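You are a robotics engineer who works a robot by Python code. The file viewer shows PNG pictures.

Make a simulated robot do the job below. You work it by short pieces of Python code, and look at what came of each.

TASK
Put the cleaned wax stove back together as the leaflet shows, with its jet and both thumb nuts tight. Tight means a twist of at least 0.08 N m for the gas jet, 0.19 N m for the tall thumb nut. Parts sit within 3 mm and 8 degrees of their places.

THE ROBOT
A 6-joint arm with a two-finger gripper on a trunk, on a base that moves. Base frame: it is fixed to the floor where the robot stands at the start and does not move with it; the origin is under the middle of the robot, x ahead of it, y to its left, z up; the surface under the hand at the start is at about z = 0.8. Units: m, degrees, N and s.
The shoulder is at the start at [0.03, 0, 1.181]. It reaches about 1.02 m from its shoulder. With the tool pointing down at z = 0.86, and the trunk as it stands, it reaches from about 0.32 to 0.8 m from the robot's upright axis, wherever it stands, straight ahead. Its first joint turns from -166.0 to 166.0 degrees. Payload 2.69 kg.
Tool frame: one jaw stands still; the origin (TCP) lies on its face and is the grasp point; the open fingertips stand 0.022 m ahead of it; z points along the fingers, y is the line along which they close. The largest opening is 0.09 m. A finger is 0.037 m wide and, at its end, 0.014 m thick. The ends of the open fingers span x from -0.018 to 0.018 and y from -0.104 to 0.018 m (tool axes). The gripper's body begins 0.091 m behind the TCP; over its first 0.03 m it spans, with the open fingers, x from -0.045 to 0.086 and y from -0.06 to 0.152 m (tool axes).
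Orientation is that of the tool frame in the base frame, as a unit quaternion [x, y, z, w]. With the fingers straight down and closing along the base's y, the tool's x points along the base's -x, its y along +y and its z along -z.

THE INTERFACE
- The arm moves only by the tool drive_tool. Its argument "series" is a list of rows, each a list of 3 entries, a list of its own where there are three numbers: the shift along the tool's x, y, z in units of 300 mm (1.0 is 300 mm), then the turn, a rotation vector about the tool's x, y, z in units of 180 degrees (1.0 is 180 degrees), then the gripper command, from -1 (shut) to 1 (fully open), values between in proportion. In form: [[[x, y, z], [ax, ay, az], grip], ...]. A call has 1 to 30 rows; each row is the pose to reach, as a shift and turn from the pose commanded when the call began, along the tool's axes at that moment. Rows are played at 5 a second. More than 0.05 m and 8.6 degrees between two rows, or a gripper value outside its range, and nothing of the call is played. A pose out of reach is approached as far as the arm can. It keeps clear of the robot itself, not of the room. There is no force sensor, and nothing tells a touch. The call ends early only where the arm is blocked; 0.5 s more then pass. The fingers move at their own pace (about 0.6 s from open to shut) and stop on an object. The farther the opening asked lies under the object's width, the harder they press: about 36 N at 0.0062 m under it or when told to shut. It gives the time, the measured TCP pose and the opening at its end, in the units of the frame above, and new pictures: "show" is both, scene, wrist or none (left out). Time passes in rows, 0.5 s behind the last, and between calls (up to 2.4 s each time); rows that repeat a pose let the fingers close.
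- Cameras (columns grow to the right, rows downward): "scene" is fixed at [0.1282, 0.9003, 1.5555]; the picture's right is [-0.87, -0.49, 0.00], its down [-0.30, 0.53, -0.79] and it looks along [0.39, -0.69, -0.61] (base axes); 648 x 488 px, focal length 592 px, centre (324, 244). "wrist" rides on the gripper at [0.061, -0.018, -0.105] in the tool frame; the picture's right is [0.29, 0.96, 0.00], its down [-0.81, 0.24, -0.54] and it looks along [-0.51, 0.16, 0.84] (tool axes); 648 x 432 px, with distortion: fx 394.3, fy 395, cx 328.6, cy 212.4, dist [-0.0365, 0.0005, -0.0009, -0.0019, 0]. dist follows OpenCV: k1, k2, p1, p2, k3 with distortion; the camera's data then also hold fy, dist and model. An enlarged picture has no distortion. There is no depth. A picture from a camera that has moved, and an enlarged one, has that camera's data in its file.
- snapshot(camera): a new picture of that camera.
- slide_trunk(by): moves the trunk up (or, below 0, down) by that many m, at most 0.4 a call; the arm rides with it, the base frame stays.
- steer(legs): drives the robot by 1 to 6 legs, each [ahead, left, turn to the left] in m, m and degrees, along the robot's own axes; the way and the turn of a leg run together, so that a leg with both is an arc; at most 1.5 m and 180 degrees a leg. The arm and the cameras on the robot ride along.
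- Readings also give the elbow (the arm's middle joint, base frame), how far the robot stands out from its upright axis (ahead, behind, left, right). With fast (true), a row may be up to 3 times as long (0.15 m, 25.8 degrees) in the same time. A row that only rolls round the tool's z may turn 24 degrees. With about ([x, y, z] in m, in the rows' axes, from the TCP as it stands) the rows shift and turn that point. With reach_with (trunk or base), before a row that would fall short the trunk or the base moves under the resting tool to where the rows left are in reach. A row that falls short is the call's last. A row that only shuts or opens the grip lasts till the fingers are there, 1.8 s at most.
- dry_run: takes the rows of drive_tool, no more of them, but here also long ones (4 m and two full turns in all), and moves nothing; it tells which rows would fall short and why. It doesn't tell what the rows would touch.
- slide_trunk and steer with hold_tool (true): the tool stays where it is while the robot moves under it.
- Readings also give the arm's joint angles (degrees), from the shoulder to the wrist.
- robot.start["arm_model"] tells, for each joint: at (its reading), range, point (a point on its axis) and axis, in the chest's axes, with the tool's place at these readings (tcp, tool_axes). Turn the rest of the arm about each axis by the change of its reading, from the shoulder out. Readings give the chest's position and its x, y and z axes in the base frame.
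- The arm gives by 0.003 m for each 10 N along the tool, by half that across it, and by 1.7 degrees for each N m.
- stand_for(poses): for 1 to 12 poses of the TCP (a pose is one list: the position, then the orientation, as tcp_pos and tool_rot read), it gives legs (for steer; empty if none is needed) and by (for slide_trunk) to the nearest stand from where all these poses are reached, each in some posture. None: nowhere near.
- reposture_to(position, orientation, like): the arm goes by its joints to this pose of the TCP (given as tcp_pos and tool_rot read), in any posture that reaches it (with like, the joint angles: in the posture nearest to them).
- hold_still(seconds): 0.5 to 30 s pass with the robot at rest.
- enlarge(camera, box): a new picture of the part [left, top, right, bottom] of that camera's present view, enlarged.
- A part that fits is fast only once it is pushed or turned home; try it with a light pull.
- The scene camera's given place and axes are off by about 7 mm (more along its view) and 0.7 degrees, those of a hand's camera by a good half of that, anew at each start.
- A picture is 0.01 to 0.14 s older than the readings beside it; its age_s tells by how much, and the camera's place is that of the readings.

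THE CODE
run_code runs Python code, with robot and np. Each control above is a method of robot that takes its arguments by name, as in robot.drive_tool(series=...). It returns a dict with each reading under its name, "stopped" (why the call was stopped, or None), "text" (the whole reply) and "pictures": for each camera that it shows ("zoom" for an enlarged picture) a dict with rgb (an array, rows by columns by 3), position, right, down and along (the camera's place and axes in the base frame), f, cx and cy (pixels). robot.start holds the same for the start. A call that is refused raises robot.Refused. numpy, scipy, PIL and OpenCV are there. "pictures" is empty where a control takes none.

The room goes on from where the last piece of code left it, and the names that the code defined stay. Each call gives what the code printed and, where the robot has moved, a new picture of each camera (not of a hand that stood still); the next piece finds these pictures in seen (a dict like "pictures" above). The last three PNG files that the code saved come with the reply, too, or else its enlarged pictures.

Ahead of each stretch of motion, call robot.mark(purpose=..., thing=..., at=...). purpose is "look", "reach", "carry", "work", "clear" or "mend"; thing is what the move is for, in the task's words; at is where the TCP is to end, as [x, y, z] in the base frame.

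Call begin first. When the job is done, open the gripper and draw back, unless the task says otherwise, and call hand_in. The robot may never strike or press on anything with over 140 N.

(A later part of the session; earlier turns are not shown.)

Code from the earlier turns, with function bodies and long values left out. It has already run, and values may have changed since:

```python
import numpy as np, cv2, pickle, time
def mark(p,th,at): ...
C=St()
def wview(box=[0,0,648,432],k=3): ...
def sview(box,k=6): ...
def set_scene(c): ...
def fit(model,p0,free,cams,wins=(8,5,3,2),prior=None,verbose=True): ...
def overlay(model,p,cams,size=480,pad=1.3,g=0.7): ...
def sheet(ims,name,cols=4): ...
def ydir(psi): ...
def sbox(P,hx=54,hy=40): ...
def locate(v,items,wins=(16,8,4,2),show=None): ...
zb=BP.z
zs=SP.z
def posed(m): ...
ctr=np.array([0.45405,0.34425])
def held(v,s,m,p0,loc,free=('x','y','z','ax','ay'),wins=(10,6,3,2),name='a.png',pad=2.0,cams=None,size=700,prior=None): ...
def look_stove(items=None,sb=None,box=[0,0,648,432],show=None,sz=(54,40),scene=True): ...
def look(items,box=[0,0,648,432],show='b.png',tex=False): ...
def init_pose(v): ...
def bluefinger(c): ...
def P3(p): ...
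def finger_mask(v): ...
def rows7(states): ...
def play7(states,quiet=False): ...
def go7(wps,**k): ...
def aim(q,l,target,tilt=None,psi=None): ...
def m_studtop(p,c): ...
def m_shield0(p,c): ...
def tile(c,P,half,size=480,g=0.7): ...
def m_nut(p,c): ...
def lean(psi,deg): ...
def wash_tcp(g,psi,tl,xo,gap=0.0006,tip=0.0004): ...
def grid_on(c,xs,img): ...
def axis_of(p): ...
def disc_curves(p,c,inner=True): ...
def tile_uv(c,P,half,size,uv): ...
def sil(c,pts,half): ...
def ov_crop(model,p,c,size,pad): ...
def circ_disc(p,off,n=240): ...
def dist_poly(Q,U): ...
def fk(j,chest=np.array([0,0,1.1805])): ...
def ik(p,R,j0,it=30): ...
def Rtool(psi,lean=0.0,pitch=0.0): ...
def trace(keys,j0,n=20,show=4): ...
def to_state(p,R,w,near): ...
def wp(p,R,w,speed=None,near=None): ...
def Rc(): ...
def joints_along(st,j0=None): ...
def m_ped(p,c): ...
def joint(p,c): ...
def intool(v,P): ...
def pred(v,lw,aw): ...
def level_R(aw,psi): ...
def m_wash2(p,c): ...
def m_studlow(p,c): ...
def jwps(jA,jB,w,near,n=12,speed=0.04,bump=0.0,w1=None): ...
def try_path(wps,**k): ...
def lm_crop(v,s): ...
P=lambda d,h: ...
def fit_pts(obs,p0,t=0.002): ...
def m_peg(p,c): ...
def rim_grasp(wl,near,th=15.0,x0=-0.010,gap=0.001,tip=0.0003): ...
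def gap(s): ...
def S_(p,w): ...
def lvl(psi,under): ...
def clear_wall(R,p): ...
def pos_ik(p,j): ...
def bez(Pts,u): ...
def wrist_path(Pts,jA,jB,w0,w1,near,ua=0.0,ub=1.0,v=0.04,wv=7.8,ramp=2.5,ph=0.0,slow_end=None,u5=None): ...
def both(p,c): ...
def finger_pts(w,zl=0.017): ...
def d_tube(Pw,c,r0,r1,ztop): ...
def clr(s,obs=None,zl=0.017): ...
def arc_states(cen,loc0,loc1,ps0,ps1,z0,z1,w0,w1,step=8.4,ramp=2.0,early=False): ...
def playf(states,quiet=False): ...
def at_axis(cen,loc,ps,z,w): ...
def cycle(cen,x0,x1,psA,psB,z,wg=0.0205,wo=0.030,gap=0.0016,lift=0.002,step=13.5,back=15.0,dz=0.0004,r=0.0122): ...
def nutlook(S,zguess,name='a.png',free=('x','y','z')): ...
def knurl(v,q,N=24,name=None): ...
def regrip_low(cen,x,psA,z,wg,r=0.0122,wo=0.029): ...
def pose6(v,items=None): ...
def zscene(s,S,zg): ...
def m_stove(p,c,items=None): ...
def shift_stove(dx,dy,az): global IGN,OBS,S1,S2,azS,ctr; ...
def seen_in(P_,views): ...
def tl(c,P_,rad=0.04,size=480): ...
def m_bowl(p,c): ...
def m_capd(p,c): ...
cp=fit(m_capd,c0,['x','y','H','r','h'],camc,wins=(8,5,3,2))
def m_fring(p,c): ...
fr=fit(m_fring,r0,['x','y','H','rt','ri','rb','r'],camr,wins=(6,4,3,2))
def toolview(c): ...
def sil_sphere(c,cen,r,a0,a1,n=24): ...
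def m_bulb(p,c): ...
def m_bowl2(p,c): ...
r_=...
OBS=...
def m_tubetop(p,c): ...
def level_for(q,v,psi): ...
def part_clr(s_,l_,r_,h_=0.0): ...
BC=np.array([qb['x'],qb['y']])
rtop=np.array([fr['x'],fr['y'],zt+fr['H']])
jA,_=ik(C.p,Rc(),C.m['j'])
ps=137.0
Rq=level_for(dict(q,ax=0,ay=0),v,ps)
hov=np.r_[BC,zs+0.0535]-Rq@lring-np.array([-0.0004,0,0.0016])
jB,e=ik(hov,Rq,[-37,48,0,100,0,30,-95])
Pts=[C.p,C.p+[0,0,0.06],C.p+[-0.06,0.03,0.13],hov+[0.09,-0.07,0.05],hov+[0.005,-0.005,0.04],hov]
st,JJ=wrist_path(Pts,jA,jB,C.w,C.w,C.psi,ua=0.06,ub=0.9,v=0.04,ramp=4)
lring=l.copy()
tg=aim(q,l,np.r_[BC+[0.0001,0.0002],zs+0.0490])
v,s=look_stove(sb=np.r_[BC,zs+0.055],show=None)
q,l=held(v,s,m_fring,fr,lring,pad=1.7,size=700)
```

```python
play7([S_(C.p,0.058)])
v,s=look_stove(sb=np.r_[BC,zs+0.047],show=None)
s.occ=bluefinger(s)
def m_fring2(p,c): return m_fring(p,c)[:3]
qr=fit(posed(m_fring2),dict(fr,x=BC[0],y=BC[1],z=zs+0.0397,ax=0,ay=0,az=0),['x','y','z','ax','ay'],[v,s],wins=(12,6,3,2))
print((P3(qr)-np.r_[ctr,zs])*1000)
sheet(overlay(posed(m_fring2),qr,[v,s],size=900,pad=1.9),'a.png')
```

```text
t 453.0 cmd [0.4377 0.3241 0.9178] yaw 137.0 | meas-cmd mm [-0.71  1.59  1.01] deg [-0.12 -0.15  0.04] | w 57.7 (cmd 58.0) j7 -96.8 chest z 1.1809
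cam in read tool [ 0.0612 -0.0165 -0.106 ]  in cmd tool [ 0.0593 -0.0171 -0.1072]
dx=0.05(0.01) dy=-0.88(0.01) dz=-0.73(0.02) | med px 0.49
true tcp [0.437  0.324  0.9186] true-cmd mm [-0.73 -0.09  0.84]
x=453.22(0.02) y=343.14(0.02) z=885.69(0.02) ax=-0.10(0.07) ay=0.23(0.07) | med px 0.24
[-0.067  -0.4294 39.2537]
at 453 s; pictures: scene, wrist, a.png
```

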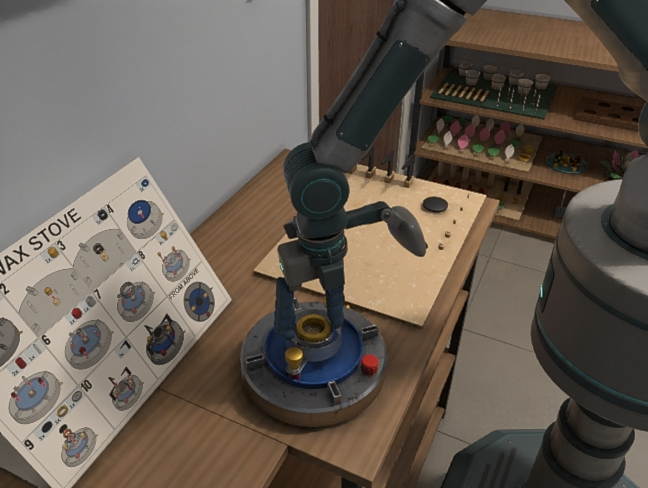

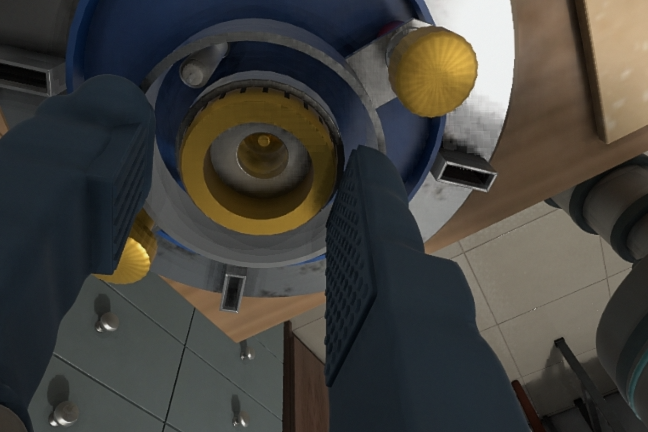

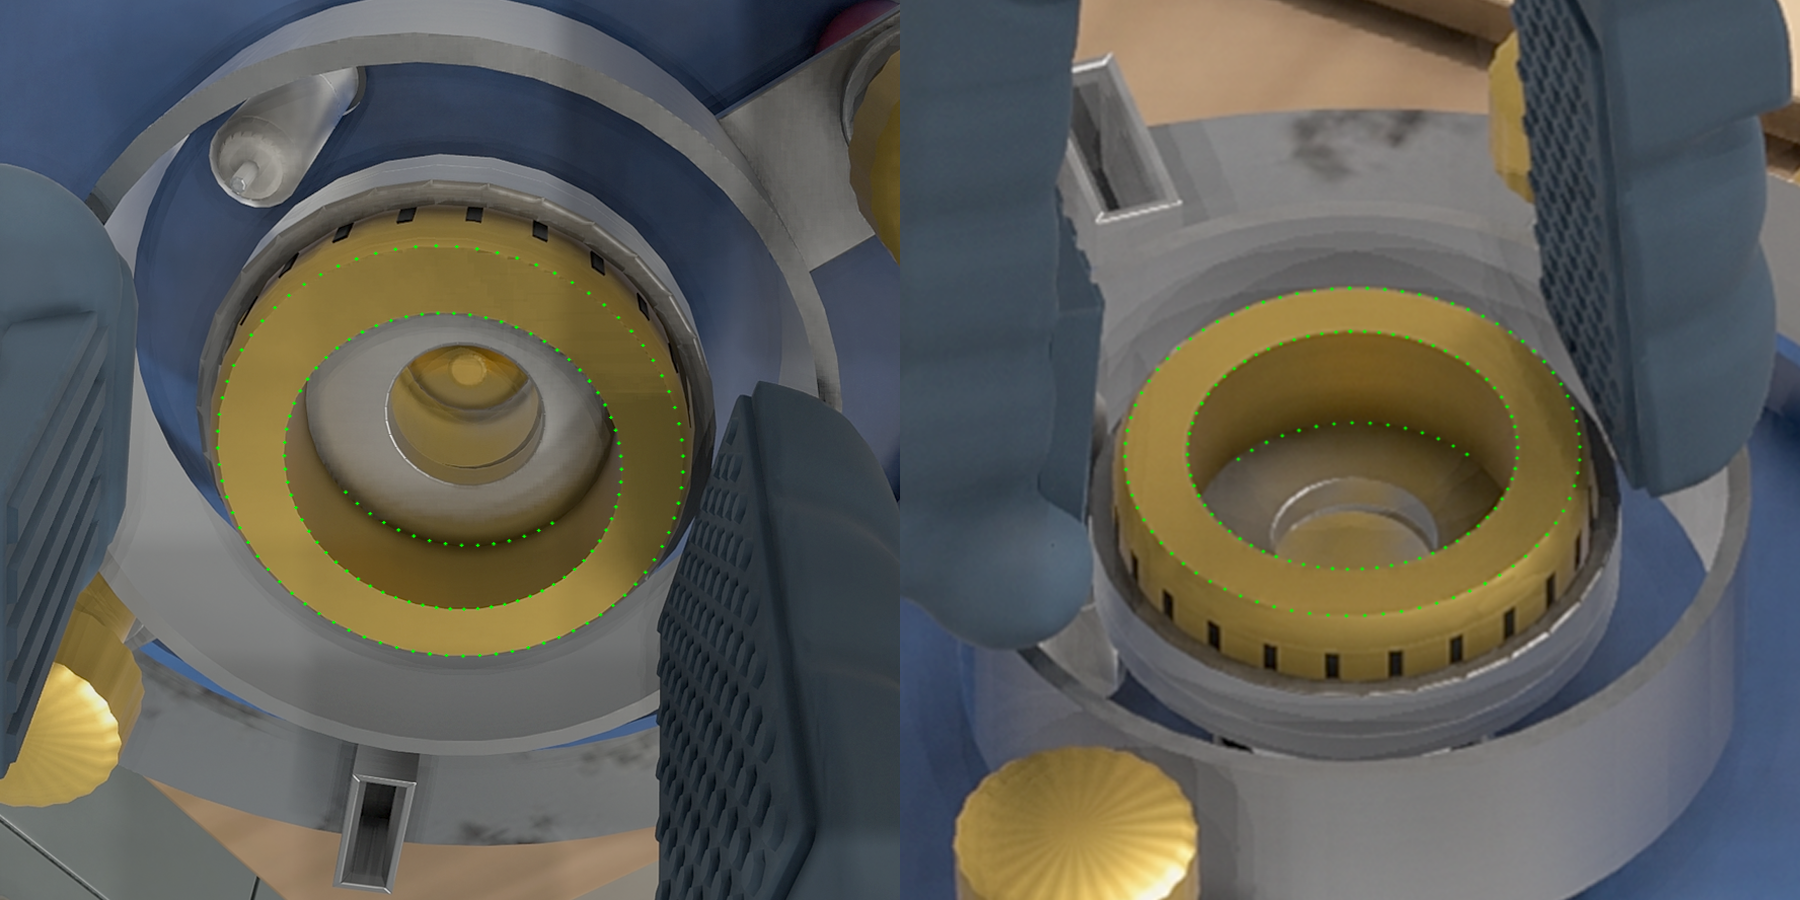

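```python
RC=np.array([qr['x'],qr['y']]); OBS.append((RC,0.0179,0.026,zs+0.0536))
psc=45.0; Rk=Rtool(psc,7.0); ctop=np.array([cp['x'],cp['y'],zb+cp['H']])
lc=np.array([0.0,-0.0277-0.003,0.012])
hov=ctop-Rk@lc+[0,0,0.020]-np.array([-0.001,0.001,0.001])
jA,_=ik(C.p,Rc(),C.m['j']); jB,e=ik(hov,Rk,[22,45,0,120,20,20,-80]); print(jB.round(),e)
Pts=[C.p,C.p+[0,0,0.05],C.p+[0,-0.10,0.04],hov+[0,0.2,0.08],hov+[0,0.01,0.06],hov]
st,JJ=wrist_path(Pts,jA,jB,C.w,0.065,C.psi,ua=0.1,ub=0.9,v=0.045,ramp=3.5)
print(len(st),robot.dry_run(series=rows7(st[:30]))['text'][:100],JJ[:,5].round())
for s_ in st[:6]: print(s_[:3].round(3),round(s_[3]),s_[5:].round(0),np.round(clr(s_+[0,0,0.001,0,0,0,0]),1))
mark('reach','burner cap',hov)
play7(st)
v=look([(m_capd,cp)]); Vc=v
print(intool(v,ctop)*1000)
```

```text
[ 23.  45.   0. 120.   7.  22. -75.] 4.9867265038618895e-09
17 every row is in reach [37. 37. 36. 34. 33. 32. 30. 29. 28. 27. 26. 25. 24. 23. 22. 22. 22.]
[0.438 0.323 0.926] 137 [-3.  3.] [5.1 8.6]
[0.437 0.31  0.94 ] 135 [-3.  3.] [17.7 20.1]
[0.437 0.279 0.948] 130 [-2.  3.] [25.8 28. ]
[0.435 0.24  0.95 ] 123 [-2.  3.] [40.1 30.9]
[0.433 0.202 0.949] 116 [-1.  4.] [64.  39.2]
[0.432 0.164 0.947] 108 [-1.  5.] [94.7 72.6]
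t 457.6 cmd [ 0.4215 -0.1585  0.8567] yaw 45.0 | meas-cmd mm [0.86 1.2  1.53] deg [-0.22  0.12 -0.08] | w 64.8 (cmd 65.0) j7 -74.6 chest z 1.1804
cam in read tool [ 0.0637 -0.0178 -0.1061]  in cmd tool [ 0.0618 -0.0171 -0.1078]
dx=-1.30(0.02) dy=-0.08(0.02) dz=-0.82(0.05) | med px 0.18
true tcp [ 0.4201 -0.1583  0.8578] true-cmd mm [-1.42  0.22  1.11]
[ -0.9384 -32.8821  32.0051]
at 458 s; pictures: scene, wrist, b.png
```

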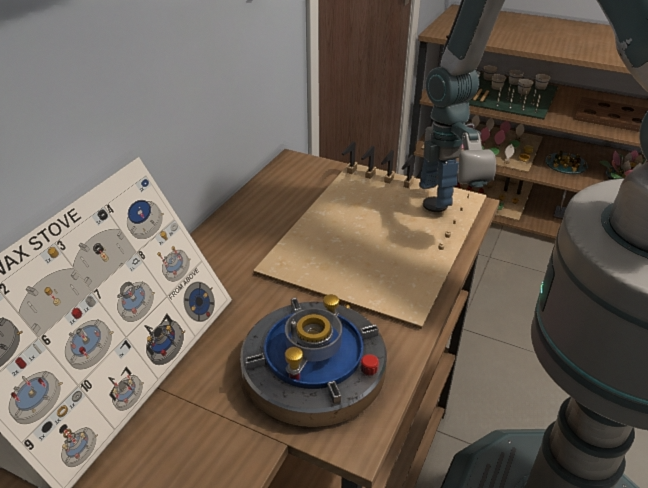

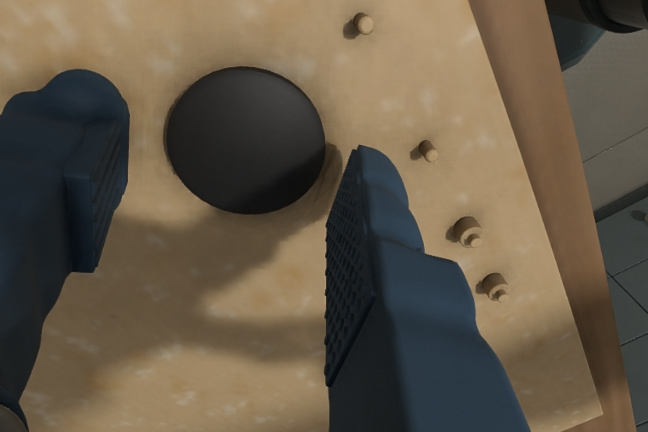

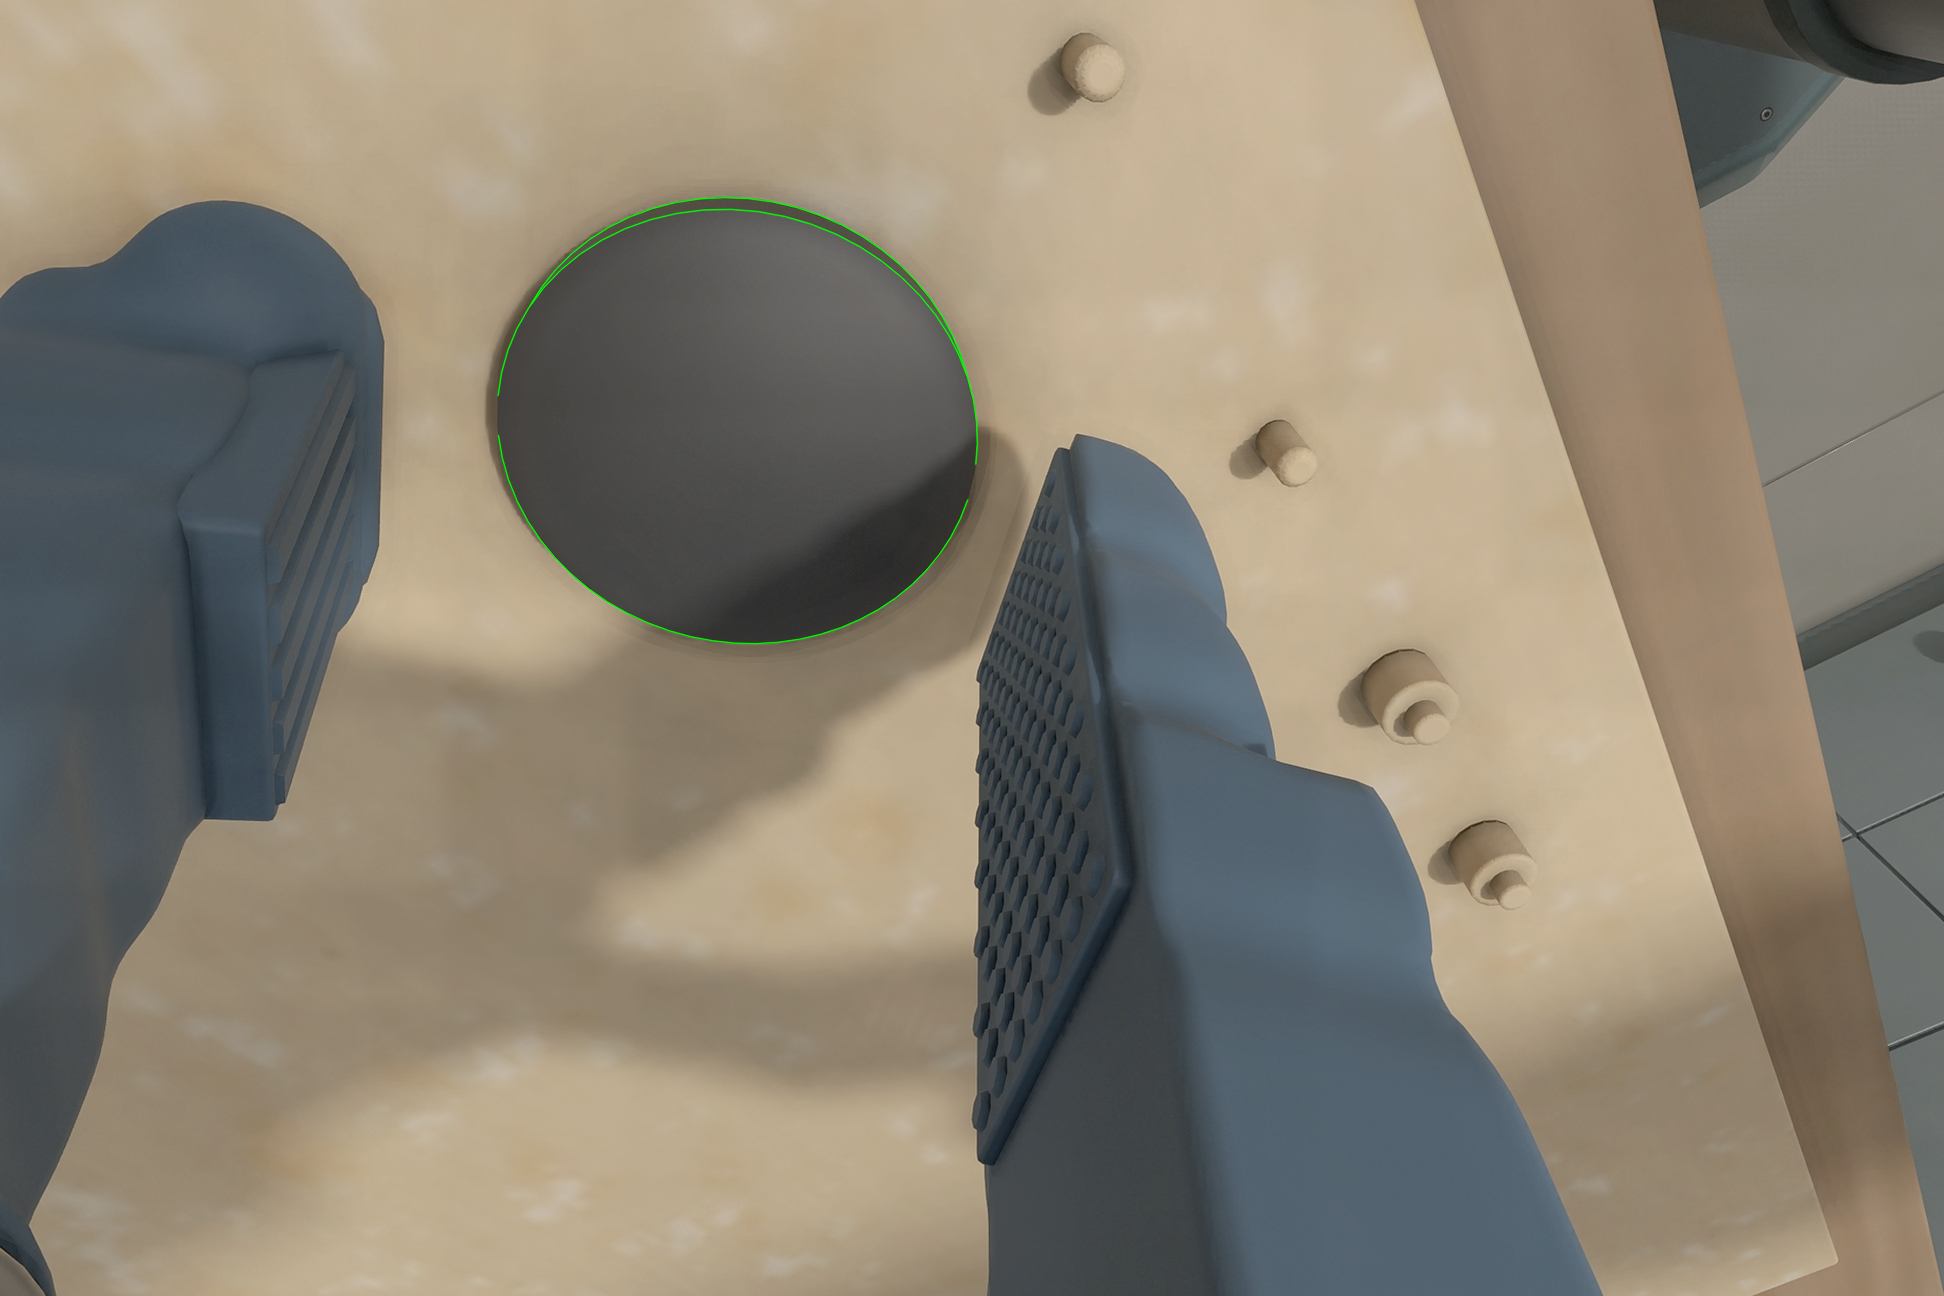

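```python
lc=np.array([0.0,-0.0277-0.0011,0.0108])
tg=ctop-v.T[1]@lc-C.err-[0,0,0.0003]
mark('reach','burner cap',tg)
go7([(tg+[0,0,0.008]+ydir(C.psi)*0.001,C.psi,0.062,0.007),(tg,C.psi,0.0605,0.003)],acc=2)
v=look([(m_capd,cp)],show=None)
print(intool(v,ctop)*1000)
sC=set_scene(sview(sbox(ctop,36,27)))
sheet([overlay(m_capd,cp,[v],size=900,pad=1.7)[0],overlay(m_capd,cp,[sC],size=900,pad=2)[0]],'a.png')
```

```text
t 459.4 cmd [ 0.4232 -0.1589  0.8348] yaw 45.0 | meas-cmd mm [-0.61 -0.38  1.68] deg [ 0.08 -0.01  0.  ] | w 60.1 (cmd 60.5) j7 -76.2 chest z 1.1804
cam in read tool [ 0.0604 -0.0173 -0.1053]  in cmd tool [ 0.0612 -0.0171 -0.1069]
dx=-1.39(0.02) dy=0.44(0.02) dz=-0.11(0.04) | med px 0.20
true tcp [ 0.4214 -0.1583  0.8365] true-cmd mm [-1.82  0.57  1.68]
[  0.0388 -29.3911  10.9336]
at 459 s; pictures: scene, wrist, a.png
```

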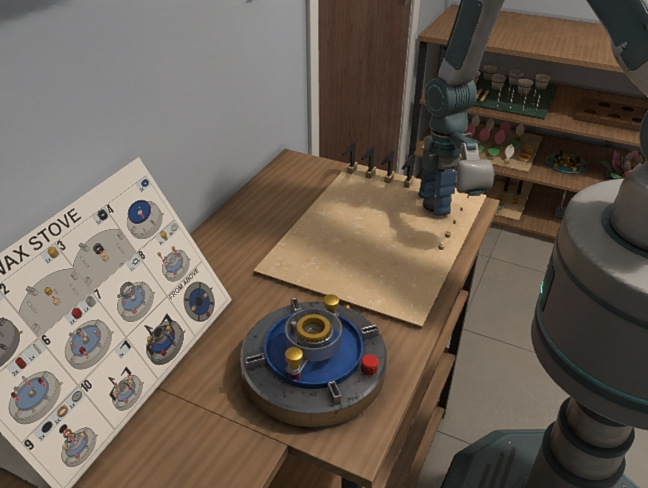

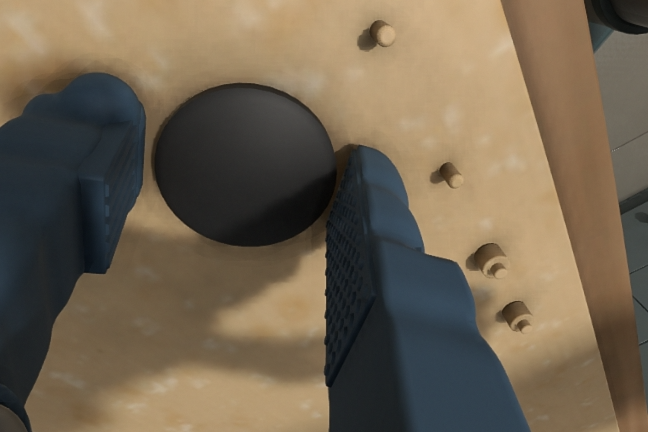

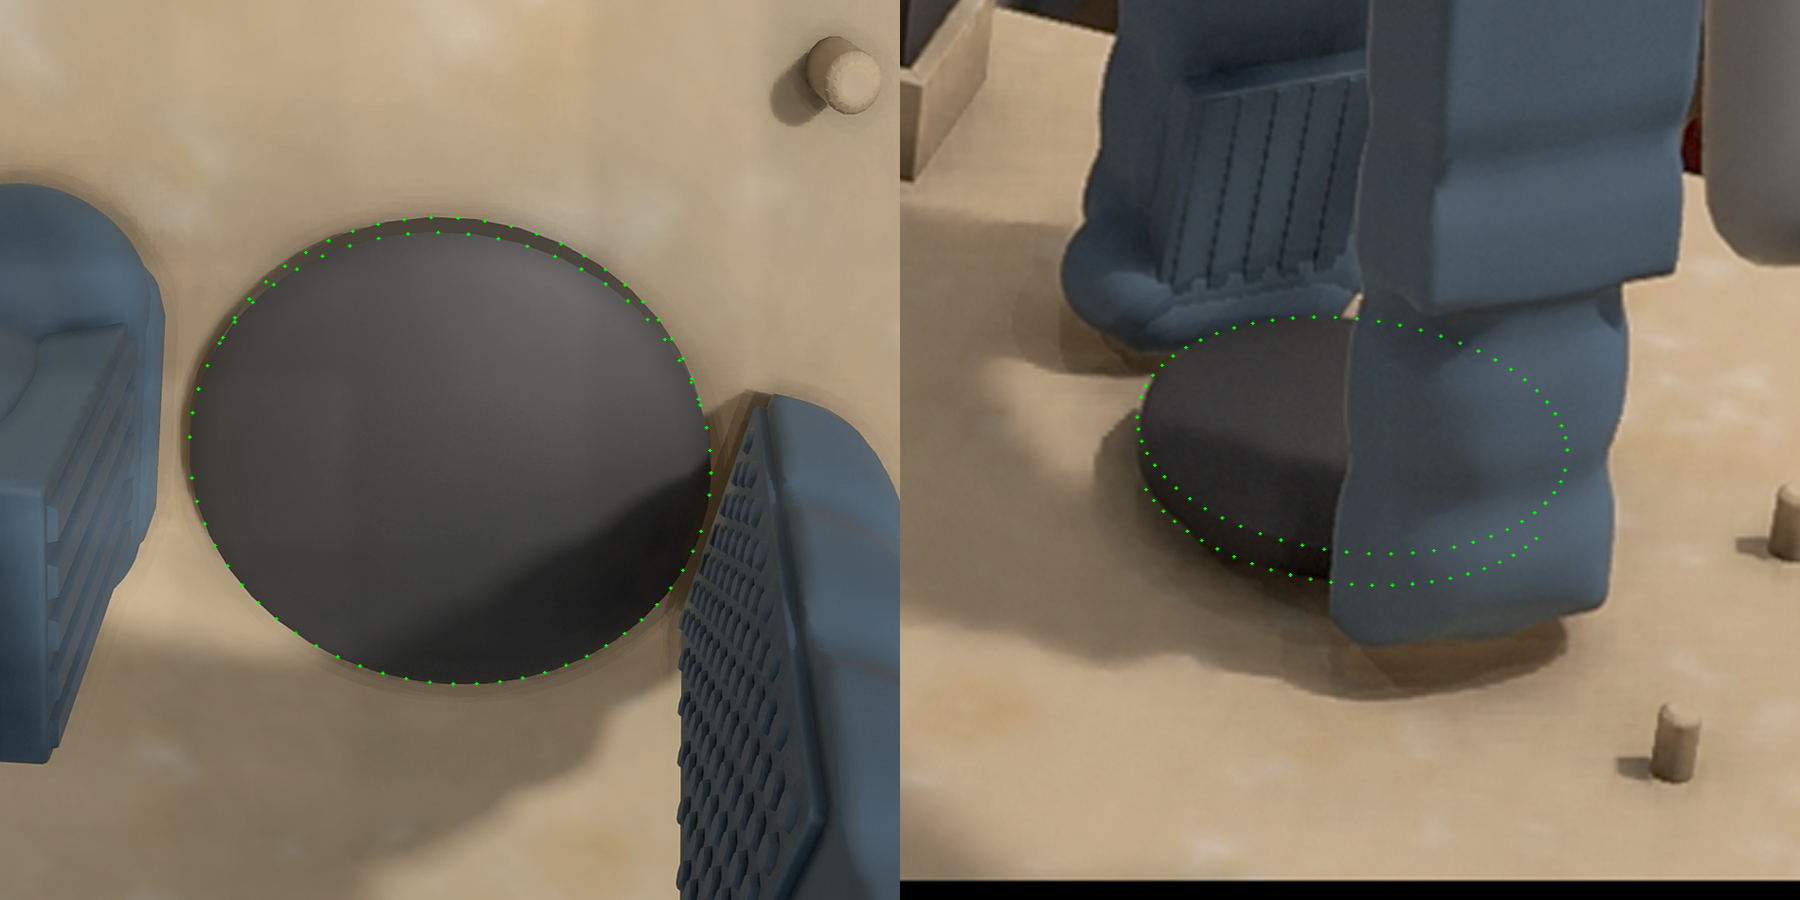

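```python
import inspect
from PIL import Image
a=robot.snapshot(camera='wrist')['pictures']['wrist']['rgb']
Image.fromarray(a).save('a.png')
b=robot.snapshot(camera='scene')['pictures']['scene']['rgb']
Image.fromarray(b).resize((1296,976)).save('b.png')
print(cp, ctop)
```

```text
{'x': np.float64(0.44105368780322735), 'y': np.float64(-0.17800848793975127), 'z': np.float64(0.8124410413124669), 'H': np.float64(0.00957518674186165), 'r': np.float64(0.027926333486731632), 'h': np.float64(0.00492853417196334)} [ 0.4411 -0.178   0.822 ]
at 459 s; pictures: a.png, b.png
```

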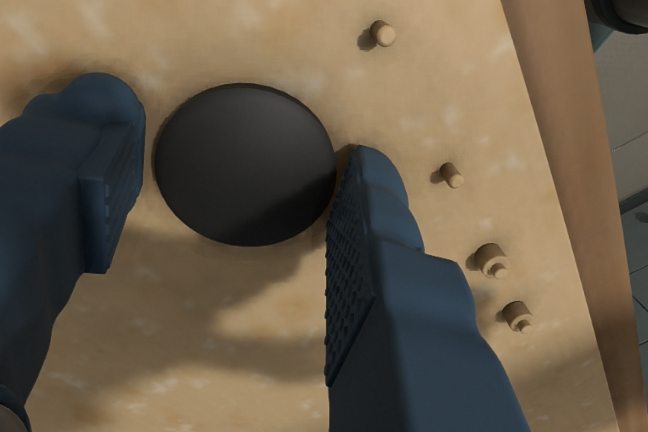

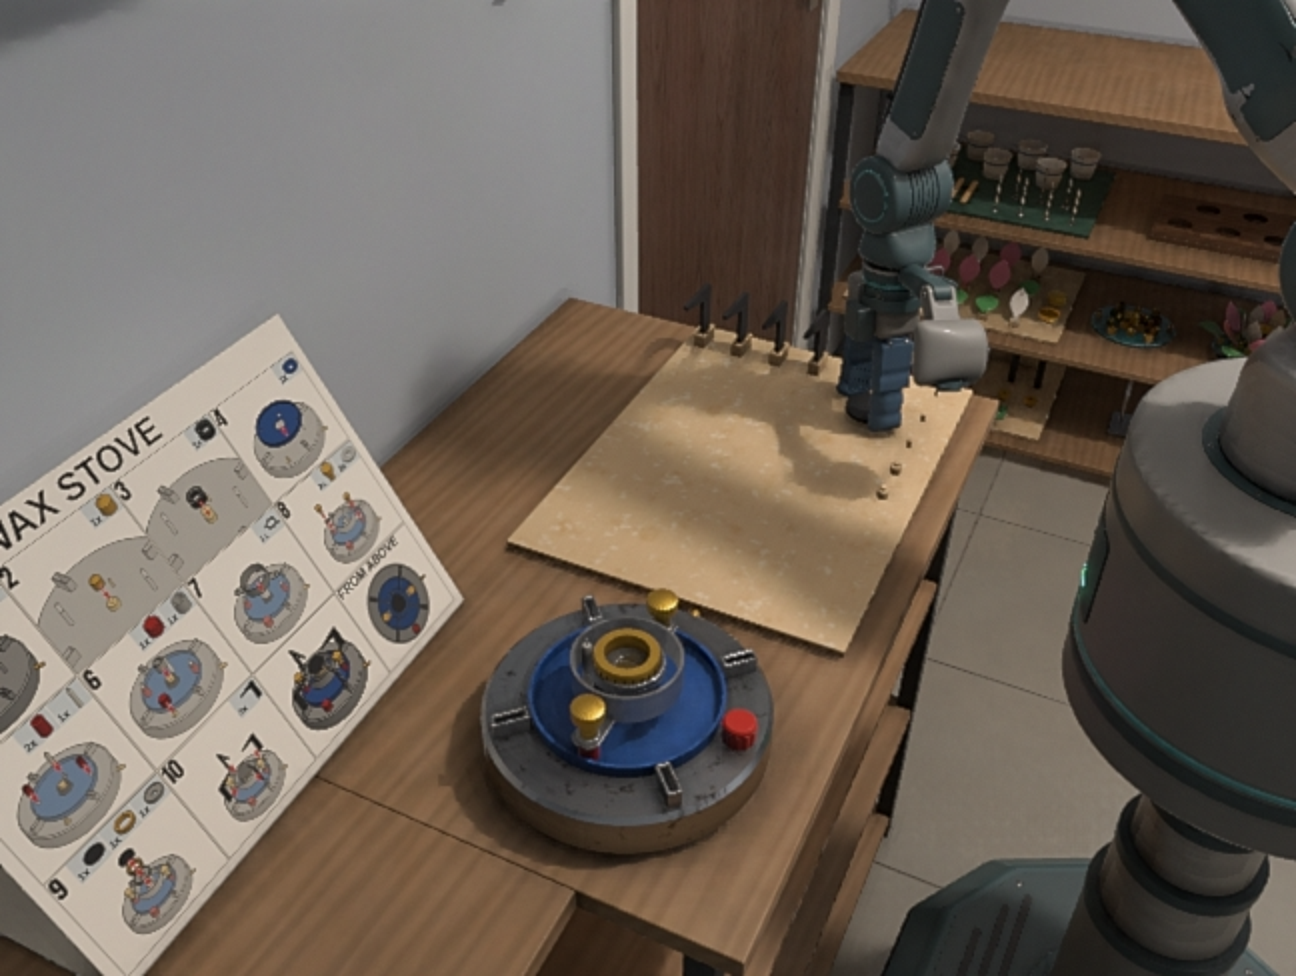

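```python
mark('reach','black cap',C.p)
p1=C.p-ydir(C.psi)*0.0011+np.array([0,0,-0.0012]) if callable(ydir) else None
print(p1)
play7([S_(p1,0.0605),S_(p1,0.0573),S_(p1,0.0541),S_(p1,0.0510)])
v=wview([0,0,648,432]); init_pose(v); v.occ=finger_mask(v)
Image.fromarray(robot.snapshot(camera='wrist')['pictures']['wrist']['rgb']).save('a.png')
```

```text
[ 0.424  -0.1597  0.8336]
t 460.9 cmd [ 0.424  -0.1597  0.8336] yaw 45.0 | meas-cmd mm [-0.39 -0.41  2.18] deg [ 0.08 -0.01  0.  ] | w 53.7 (cmd 51.0) j7 -76.0 chest z 1.1804
cam in read tool [ 0.0617 -0.0175 -0.1059]  in cmd tool [ 0.0624 -0.0174 -0.108 ]
at 461 s; pictures: scene, wrist, a.png
```

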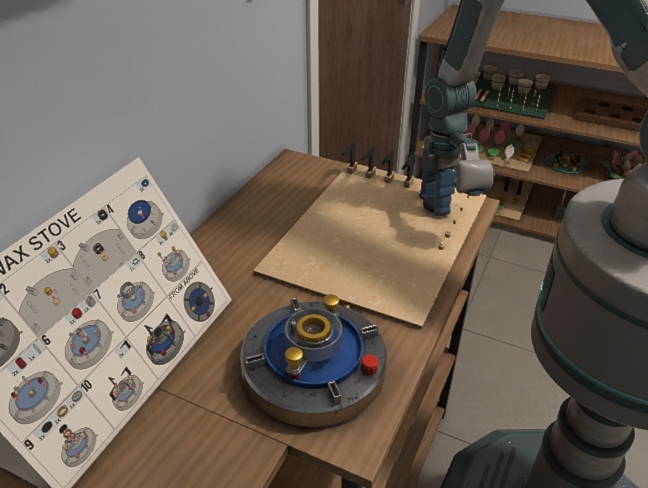

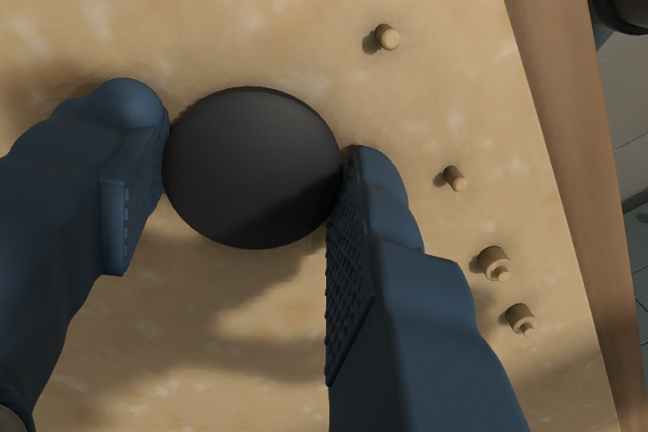

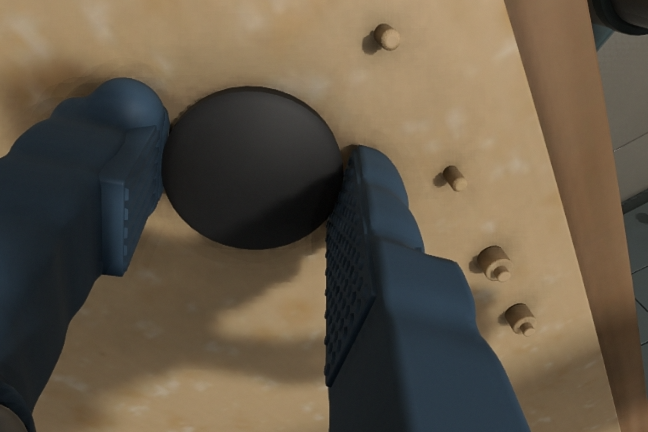

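```python
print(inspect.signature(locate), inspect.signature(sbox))
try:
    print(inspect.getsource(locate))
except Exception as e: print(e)
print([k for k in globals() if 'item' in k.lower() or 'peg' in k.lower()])
q=fit(posed(m_capd),dict(cp,ax=0,ay=0),['x','y','z','ax','ay'],[v],wins=(10,6,3,2))
print(intool(v,[q['x'],q['y'],q['z']])*1000, v.T[0]-C.p)
sheet(overlay(posed(m_capd),q,[v],pad=1.6,size=900),'a.png')
```

```text
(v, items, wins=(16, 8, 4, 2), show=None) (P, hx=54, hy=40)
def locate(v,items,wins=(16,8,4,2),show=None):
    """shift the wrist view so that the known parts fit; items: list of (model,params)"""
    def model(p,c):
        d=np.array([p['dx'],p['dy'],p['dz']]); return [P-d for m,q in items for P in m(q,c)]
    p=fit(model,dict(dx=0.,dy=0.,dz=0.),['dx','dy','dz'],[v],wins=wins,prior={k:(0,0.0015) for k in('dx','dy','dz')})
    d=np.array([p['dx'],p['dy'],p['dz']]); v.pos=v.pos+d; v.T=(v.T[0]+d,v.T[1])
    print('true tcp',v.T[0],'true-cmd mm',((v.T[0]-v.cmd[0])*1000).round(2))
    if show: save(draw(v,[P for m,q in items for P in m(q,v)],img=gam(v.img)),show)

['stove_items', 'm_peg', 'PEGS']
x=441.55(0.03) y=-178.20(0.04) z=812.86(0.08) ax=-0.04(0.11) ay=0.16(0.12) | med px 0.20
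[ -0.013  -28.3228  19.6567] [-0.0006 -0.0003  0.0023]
at 461 s; pictures: a.png
```

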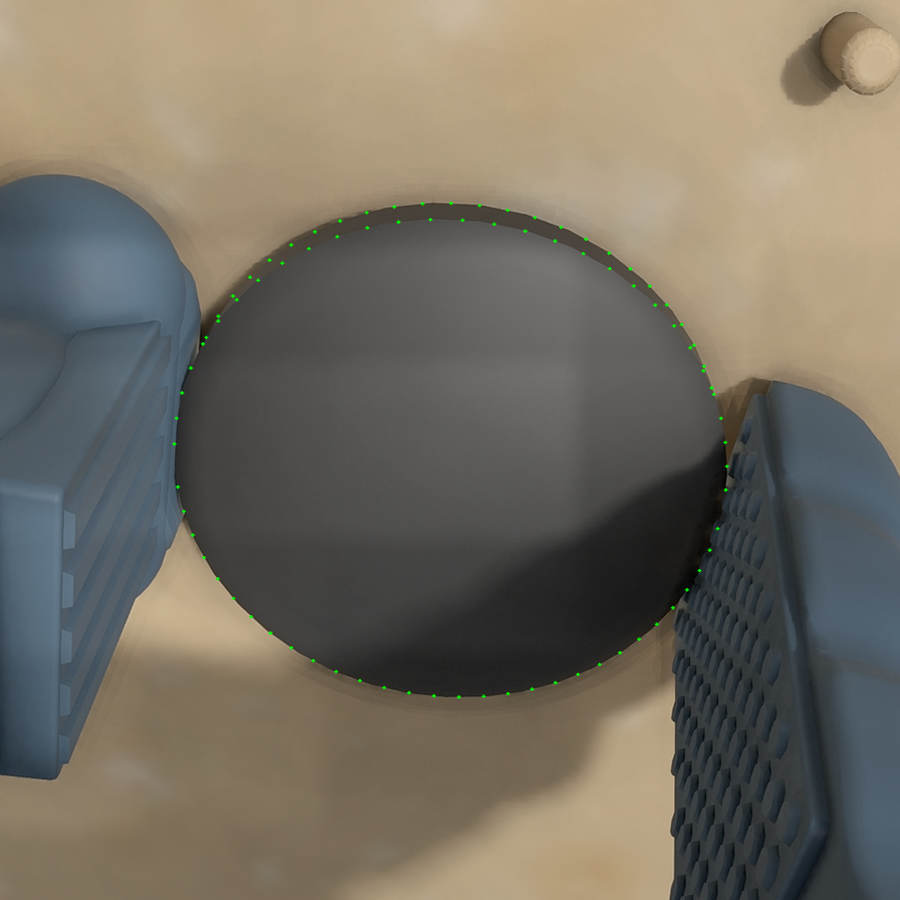

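```python
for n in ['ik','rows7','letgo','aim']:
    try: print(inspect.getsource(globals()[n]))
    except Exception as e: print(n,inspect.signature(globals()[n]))
lcap=intool(v,[q['x'],q['y'],q['z']]); qcap0=dict(q); vcap0=v
RB=level_for(q,v,137)
pB=np.r_[RC[:2],zs+0.0488+0.014]-RB@lcap
print(pB)
mark('carry','black cap',pB)
p0=C.p.copy()
play7([S_(p0+[0,0,0.003],C.w),S_(p0+[0,0.001,0.010],C.w),S_(p0+[0,0.003,0.020],C.w)])
v=wview([0,0,648,432]); init_pose(v); v.occ=finger_mask(v)
q,l=held(v,None,m_capd,cp,lcap,cams=[v],name=None)
sheet(overlay(posed(m_capd),q,[v],pad=1.6,size=900),'a.png')
```

```text
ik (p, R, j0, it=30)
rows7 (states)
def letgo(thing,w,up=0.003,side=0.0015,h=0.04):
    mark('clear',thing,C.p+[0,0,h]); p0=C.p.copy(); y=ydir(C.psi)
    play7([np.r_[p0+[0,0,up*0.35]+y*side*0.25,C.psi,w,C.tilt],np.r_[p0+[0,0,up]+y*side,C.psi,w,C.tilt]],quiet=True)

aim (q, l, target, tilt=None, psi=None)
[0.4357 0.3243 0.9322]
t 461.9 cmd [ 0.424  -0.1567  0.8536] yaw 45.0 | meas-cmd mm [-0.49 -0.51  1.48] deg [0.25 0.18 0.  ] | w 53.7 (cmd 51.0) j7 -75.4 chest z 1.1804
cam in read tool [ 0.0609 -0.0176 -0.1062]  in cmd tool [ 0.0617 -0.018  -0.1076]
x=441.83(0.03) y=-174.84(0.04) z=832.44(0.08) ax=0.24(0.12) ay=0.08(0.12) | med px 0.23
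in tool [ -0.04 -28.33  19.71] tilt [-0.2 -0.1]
at 462 s; pictures: scene, wrist, a.png
```

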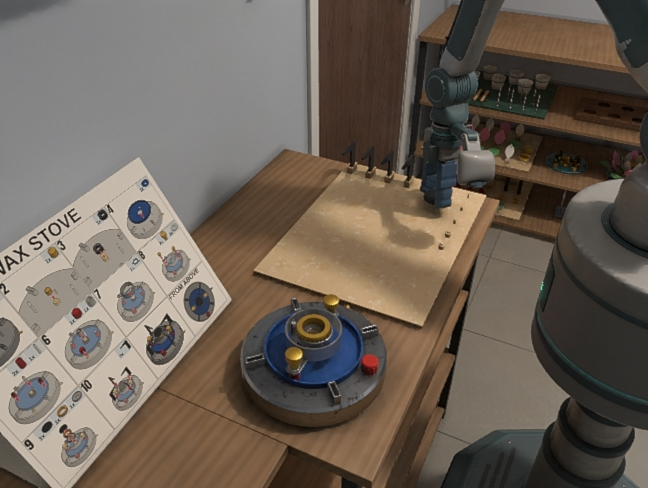

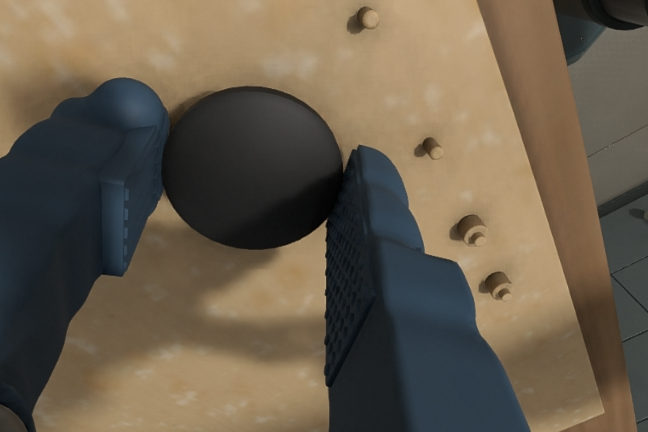

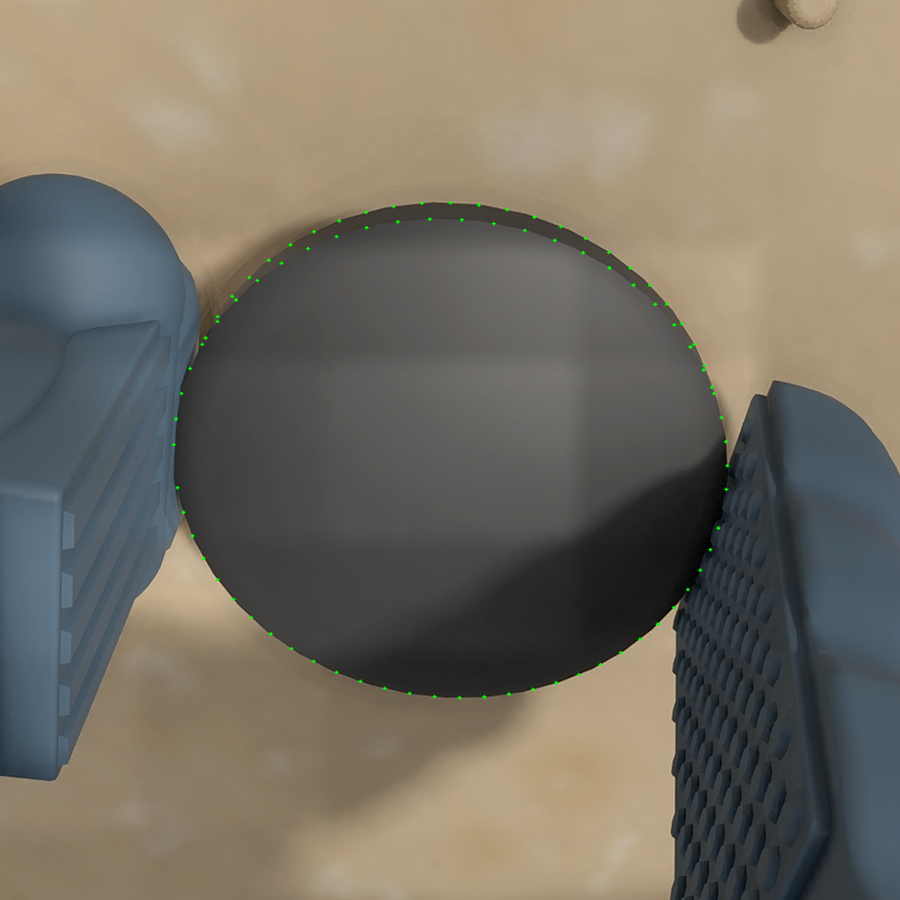

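```python
print([k for k in C.m.keys()])
jA=np.array(C.m['joints'] if 'joints' in C.m else C.m[[k for k in C.m if 'joint' in k][0]],float); print(jA)
RB=level_for(q,v,137); lcap=l
pB=np.r_[RC[:2],zs+0.0488+0.010]-RB@lcap-np.array([-0.001,0.0003,0.0015])
r_=ik(pB,RB,jA+np.array([60,0,0,0,0,0,-20])); print(r_)
```

```text
['t', 'p', 'R', 'w', 'j', 'stopped', 'chest', 'base']
Traceback (most recent call last):
  File "code231", line 2, in <module>
    jA=np.array(C.m['joints'] if 'joints' in C.m else C.m[[k for k in C.m if 'joint' in k][0]],float); print(jA)
                                                          ~~~~~~~~~~~~~~~~~~~~~~~~~~~~~~~~^^^
IndexError: list index out of range
at 462 s; pictures: none, as the robot has not moved
```

```python
jA=np.array(C.m['j'],float); print(jA)
RB=level_for(q,v,137); lcap=l
pB=np.r_[RC[:2],zs+0.0488+0.010]-RB@lcap-np.array([-0.001,0.0003,0.0015])
r_=ik(pB,RB,jA+np.array([60,0,0,0,0,0,-20])); print(r_)
```

```text
[ 23.4  44.2   0.  120.5   7.4  22.1 -75.4]
(array([ -38.6267,   43.3163,    0.    ,  102.3905, -181.2234,  -41.4295,   82.5913]), np.float64(1.0260213110879658e-06))
at 462 s; pictures: none, as the robot has not moved
```

```python
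jB,e=ik(pB,RB,np.array([-38.6,43.3,0,102.4,-1.2,41.4,-97.4])); print(jB,e)
p0=C.p.copy()
Pts=np.array([p0,p0+[0.005,0.03,0.10],[0.47,0.10,0.99],pB+[0.005,-0.04,0.075],pB+[0,0,0.04],pB])
st,JJ=wrist_path(Pts,jA,jB,C.w,C.w,C.psi,ua=0.05,ub=0.85,v=0.04)
print(len(st)); 
for s_,j_ in zip(st,JJ): print(s_.round(4),j_.round(0),np.round(clr(s_),1))
print(robot.dry_run(series=rows7(st[:30]))['text'][:400])
```

```text
[-38.6287  43.318    0.     102.3729  -1.2084  41.4315 -97.4237] 1.1437732185268184e-07
17
[ 0.4246 -0.153   0.8632 45.6302  0.051   4.7787  4.2142] [ 23.  44.   0. 120.   7.  22. -75.] [394.3 441.2]
[ 0.4269 -0.1392  0.8837 47.8281  0.051   4.1999  3.2622] [ 21.  40.   0. 122.   7.  22. -76.] [380.4 425.7]
[ 0.431  -0.1114  0.9071 53.1741  0.051   3.6472  2.6948] [ 17.  37.   0. 124.   7.  23. -77.] [354.  393.5]
[ 0.435  -0.0796  0.9248 59.3267  0.051   3.2223  2.4673] [ 13.  34.   0. 125.   6.  24. -78.] [323.5 356.7]
[ 0.4385 -0.0459  0.9387 65.9166  0.051   2.8439  2.4036] [  8.  32.   0. 126.   6.  26. -79.] [291.8 318.2]
[ 0.4415 -0.0111  0.95   72.7724  0.051   2.4705  2.4155] [  3.  30.   0. 126.   5.  27. -81.] [259.5 279.1]
[ 0.4439  0.0243  0.9591 79.7879  0.051   2.0816  2.4571] [ -2.  29.   0. 126.   5.  28. -82.] [226.9 239.5]
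[ 0.4456  0.0602  0.9664 86.8857  0.051   1.6658  2.5047] [ -7.  28.   0. 125.   4.  29. -84.] [193.9 200. ]
[ 0.4467  0.0964  0.9722 94.007   0.051   1.2138  2.5482] [-12.  28.   0. 123.   4.  31. -85.] [160.7 161.1]
[  0.4472   0.1328   0.9763 101.1101   0.051    0.7139   2.5862] [-17.  29.   0. 121.   3.  32. -87.] [128.9 123.9]
[  0.4469   0.1694   0.9788 108.1715   0.051    0.1475   2.6252] [-21.  29.   0. 119.   2.  34. -89.] [99.2 90.7]
[  0.446    0.206    0.9794 115.186    0.051   -0.5166   2.6818] [-26.  31.   0. 116.   1.  36. -91.] [73.9 66.3]
[  0.4442   0.2425   0.9772 122.1653   0.051   -1.3351   2.7929] [-30.  33.   0. 113.   1.  37. -93.] [57. 57.]
[  0.4416   0.2785   0.9708 129.1093   0.051   -2.4228   3.0488] [-34.  35.   0. 109.  -0.  39. -95.] [46.8 49.5]
[  0.4384   0.3112   0.9552 135.6658   0.051   -4.0251   3.7368] [-37.  39.   0. 105.  -1.  41. -97.] [31.6 32.2]
[  0.4369   0.3231   0.9355 136.914    0.051   -4.7624   4.4546] [-39.  42.   0. 103.  -1.  41. -97.] [13.8 12.6]
[  0.4368   0.324    0.9268 137.0027   0.051   -5.1369   4.9074] [-39.  43.   0. 102.  -1.  41. -97.] [5.3 5. ]
every row is in reach
at 462 s; pictures: scene, wrist
```

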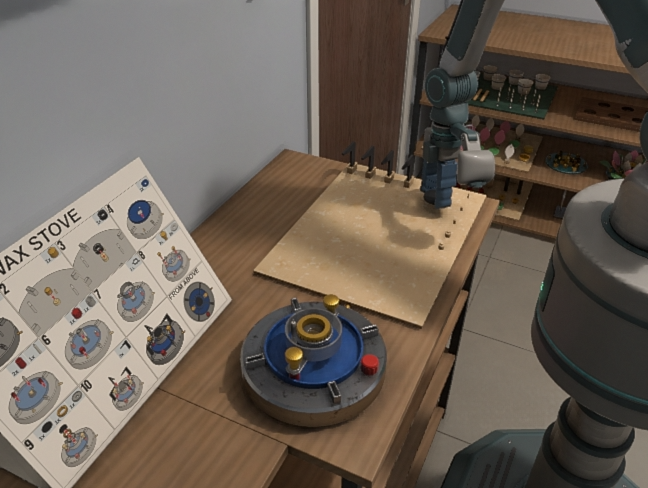

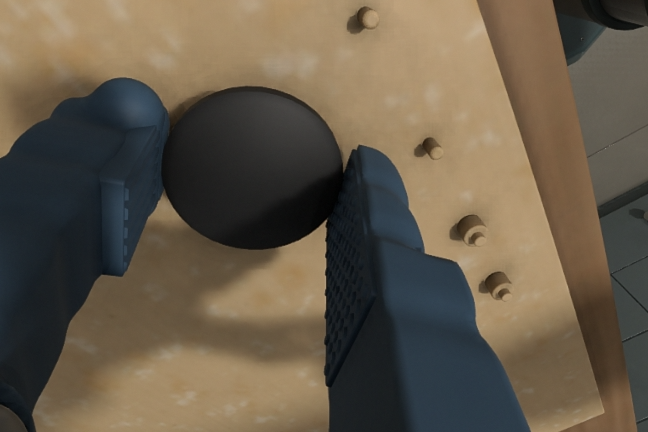

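```python
print(OBS)
for psi in [112,120,127,132,137,142,150,160,170,183]:
    R_=level_for(q,v,psi)
    out=[]
    for h in [0.0015,0.004]:
        p_=np.r_[RC[:2],zs+0.0488+h]-R_@lcap
        for w_ in [0.0537,0.059]:
            s_=to_state(p_,R_,w_,psi)
            out.append([np.round(clr(s_,[o]),1).min() for o in OBS])
    print(psi,out[0],out[1])
```

```text
[(array([0.4533, 0.3436]), 0.0409, 0.0434, np.float64(0.8960353340794979)), (array([0.4884, 0.3453]), -1, 0.0044, np.float64(0.8934353340794979)), (array([0.4884, 0.3453]), -1, 0.0012, np.float64(0.8984353340794979)), (array([0.4565, 0.2806]), -1, 0.0125, np.float64(0.9020353340794979)), (array([0.4501, 0.4066]), -1, 0.0125, np.float64(0.9020353340794979)), (array([0.4532, 0.3431]), 0.0179, 0.026, np.float64(0.9000353340794979))]
112 [np.float64(-1.1), np.float64(1.3), np.float64(-0.2), np.float64(29.0), np.float64(27.2), np.float64(2.4)] [np.float64(-1.2), np.float64(1.3), np.float64(-0.2), np.float64(29.0), np.float64(28.2), np.float64(2.4)]
120 [np.float64(-1.0), np.float64(2.0), np.float64(-0.1), np.float64(24.8), np.float64(23.1), np.float64(2.4)] [np.float64(-1.2), np.float64(2.2), np.float64(1.4), np.float64(24.8), np.float64(23.3), np.float64(2.4)]
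127 [np.float64(-0.9), np.float64(2.0), np.float64(0.4), np.float64(21.0), np.float64(19.1), np.float64(2.4)] [np.float64(-1.2), np.float64(4.1), np.float64(3.5), np.float64(21.0), np.float64(19.1), np.float64(2.4)]
132 [np.float64(-0.9), np.float64(2.0), np.float64(0.6), np.float64(17.7), np.float64(15.9), np.float64(2.4)] [np.float64(-1.2), np.float64(5.2), np.float64(5.4), np.float64(17.7), np.float64(15.9), np.float64(2.4)]
137 [np.float64(-0.9), np.float64(3.7), np.float64(3.4), np.float64(14.2), np.float64(12.1), np.float64(2.4)] [np.float64(-1.1), np.float64(6.7), np.float64(7.9), np.float64(14.2), np.float64(12.2), np.float64(2.4)]
142 [np.float64(-0.9), np.float64(6.3), np.float64(6.5), np.float64(10.8), np.float64(8.5), np.float64(2.4)] [np.float64(-1.1), np.float64(9.0), np.float64(10.8), np.float64(10.8), np.float64(8.1), np.float64(2.4)]
150 [np.float64(-0.9), np.float64(9.8), np.float64(11.4), np.float64(6.6), np.float64(2.6), np.float64(2.4)] [np.float64(-1.1), np.float64(13.4), np.float64(15.1), np.float64(6.6), np.float64(1.7), np.float64(2.4)]
160 [np.float64(-0.9), np.float64(15.2), np.float64(17.1), np.float64(4.7), np.float64(2.2), np.float64(2.4)] [np.float64(-1.1), np.float64(19.2), np.float64(20.8), np.float64(4.7), np.float64(-2.3), np.float64(2.4)]
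170 [np.float64(-0.9), np.float64(20.8), np.float64(22.5), np.float64(7.0), np.float64(2.2), np.float64(2.4)] [np.float64(-1.1), np.float64(25.1), np.float64(26.6), np.float64(7.0), np.float64(0.4), np.float64(2.4)]
183 [np.float64(-0.9), np.float64(28.0), np.float64(29.5), np.float64(8.6), np.float64(2.2), np.float64(2.4)] [np.float64(-1.1), np.float64(29.2), np.float64(32.0), np.float64(8.6), np.float64(1.5), np.float64(2.4)]
at 462 s; pictures: none, as the robot has not moved
```

```python
RB=level_for(q,v,139.5)
pB=np.r_[RC[:2],zs+0.0488+0.009]-RB@lcap-np.array([-0.001,0.0003,0.0015])
jB,e=ik(pB,RB,jB)
Pts=np.array([p0,p0+[0.005,0.03,0.10],[0.47,0.10,0.99],pB+[0.005,-0.04,0.075],pB+[0,0,0.04],pB])
st,JJ=wrist_path(Pts,jA,jB,C.w,C.w,C.psi,ua=0.05,ub=0.85,v=0.038,ramp=3)
mark('carry','black cap',pB+[0,0,-0.007])
play7(st)
v,s=look_stove(show='b.png')
q,l=held(v,s,m_capd,cp,lcap,pad=1.8,size=800)
print('offset to ring mm',((np.array([q['x'],q['y']])-RC[:2])*1000).round(2),'height over seat',(q['z']-zs-0.0488)*1000)
```

```text
t 466.5 cmd [0.4376 0.3233 0.9258] yaw 139.5 | meas-cmd mm [1.19 0.73 0.8 ] deg [ 0.05  0.19 -0.2 ] | w 53.8 (cmd 51.0) j7 -99.2 chest z 1.1810
cam in read tool [ 0.0596 -0.0163 -0.1052]  in cmd tool [ 0.0605 -0.0175 -0.1059]
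dx=0.03(0.02) dy=-0.71(0.02) dz=-0.32(0.02) | med px 0.48
true tcp [0.4377 0.323  0.9267] true-cmd mm [ 0.04 -0.27  0.87]
x=454.22(0.02) y=342.72(0.02) z=902.30(0.03) ax=2.18(0.08) ay=-1.49(0.08) | med px 0.23
in tool [ -0.08 -28.58  20.98] tilt [ 2.6 -0.3]
offset to ring mm [ 1.   -0.42] height over seat 7.066450688248689
at 467 s; pictures: scene, wrist, b.png, a.png
```

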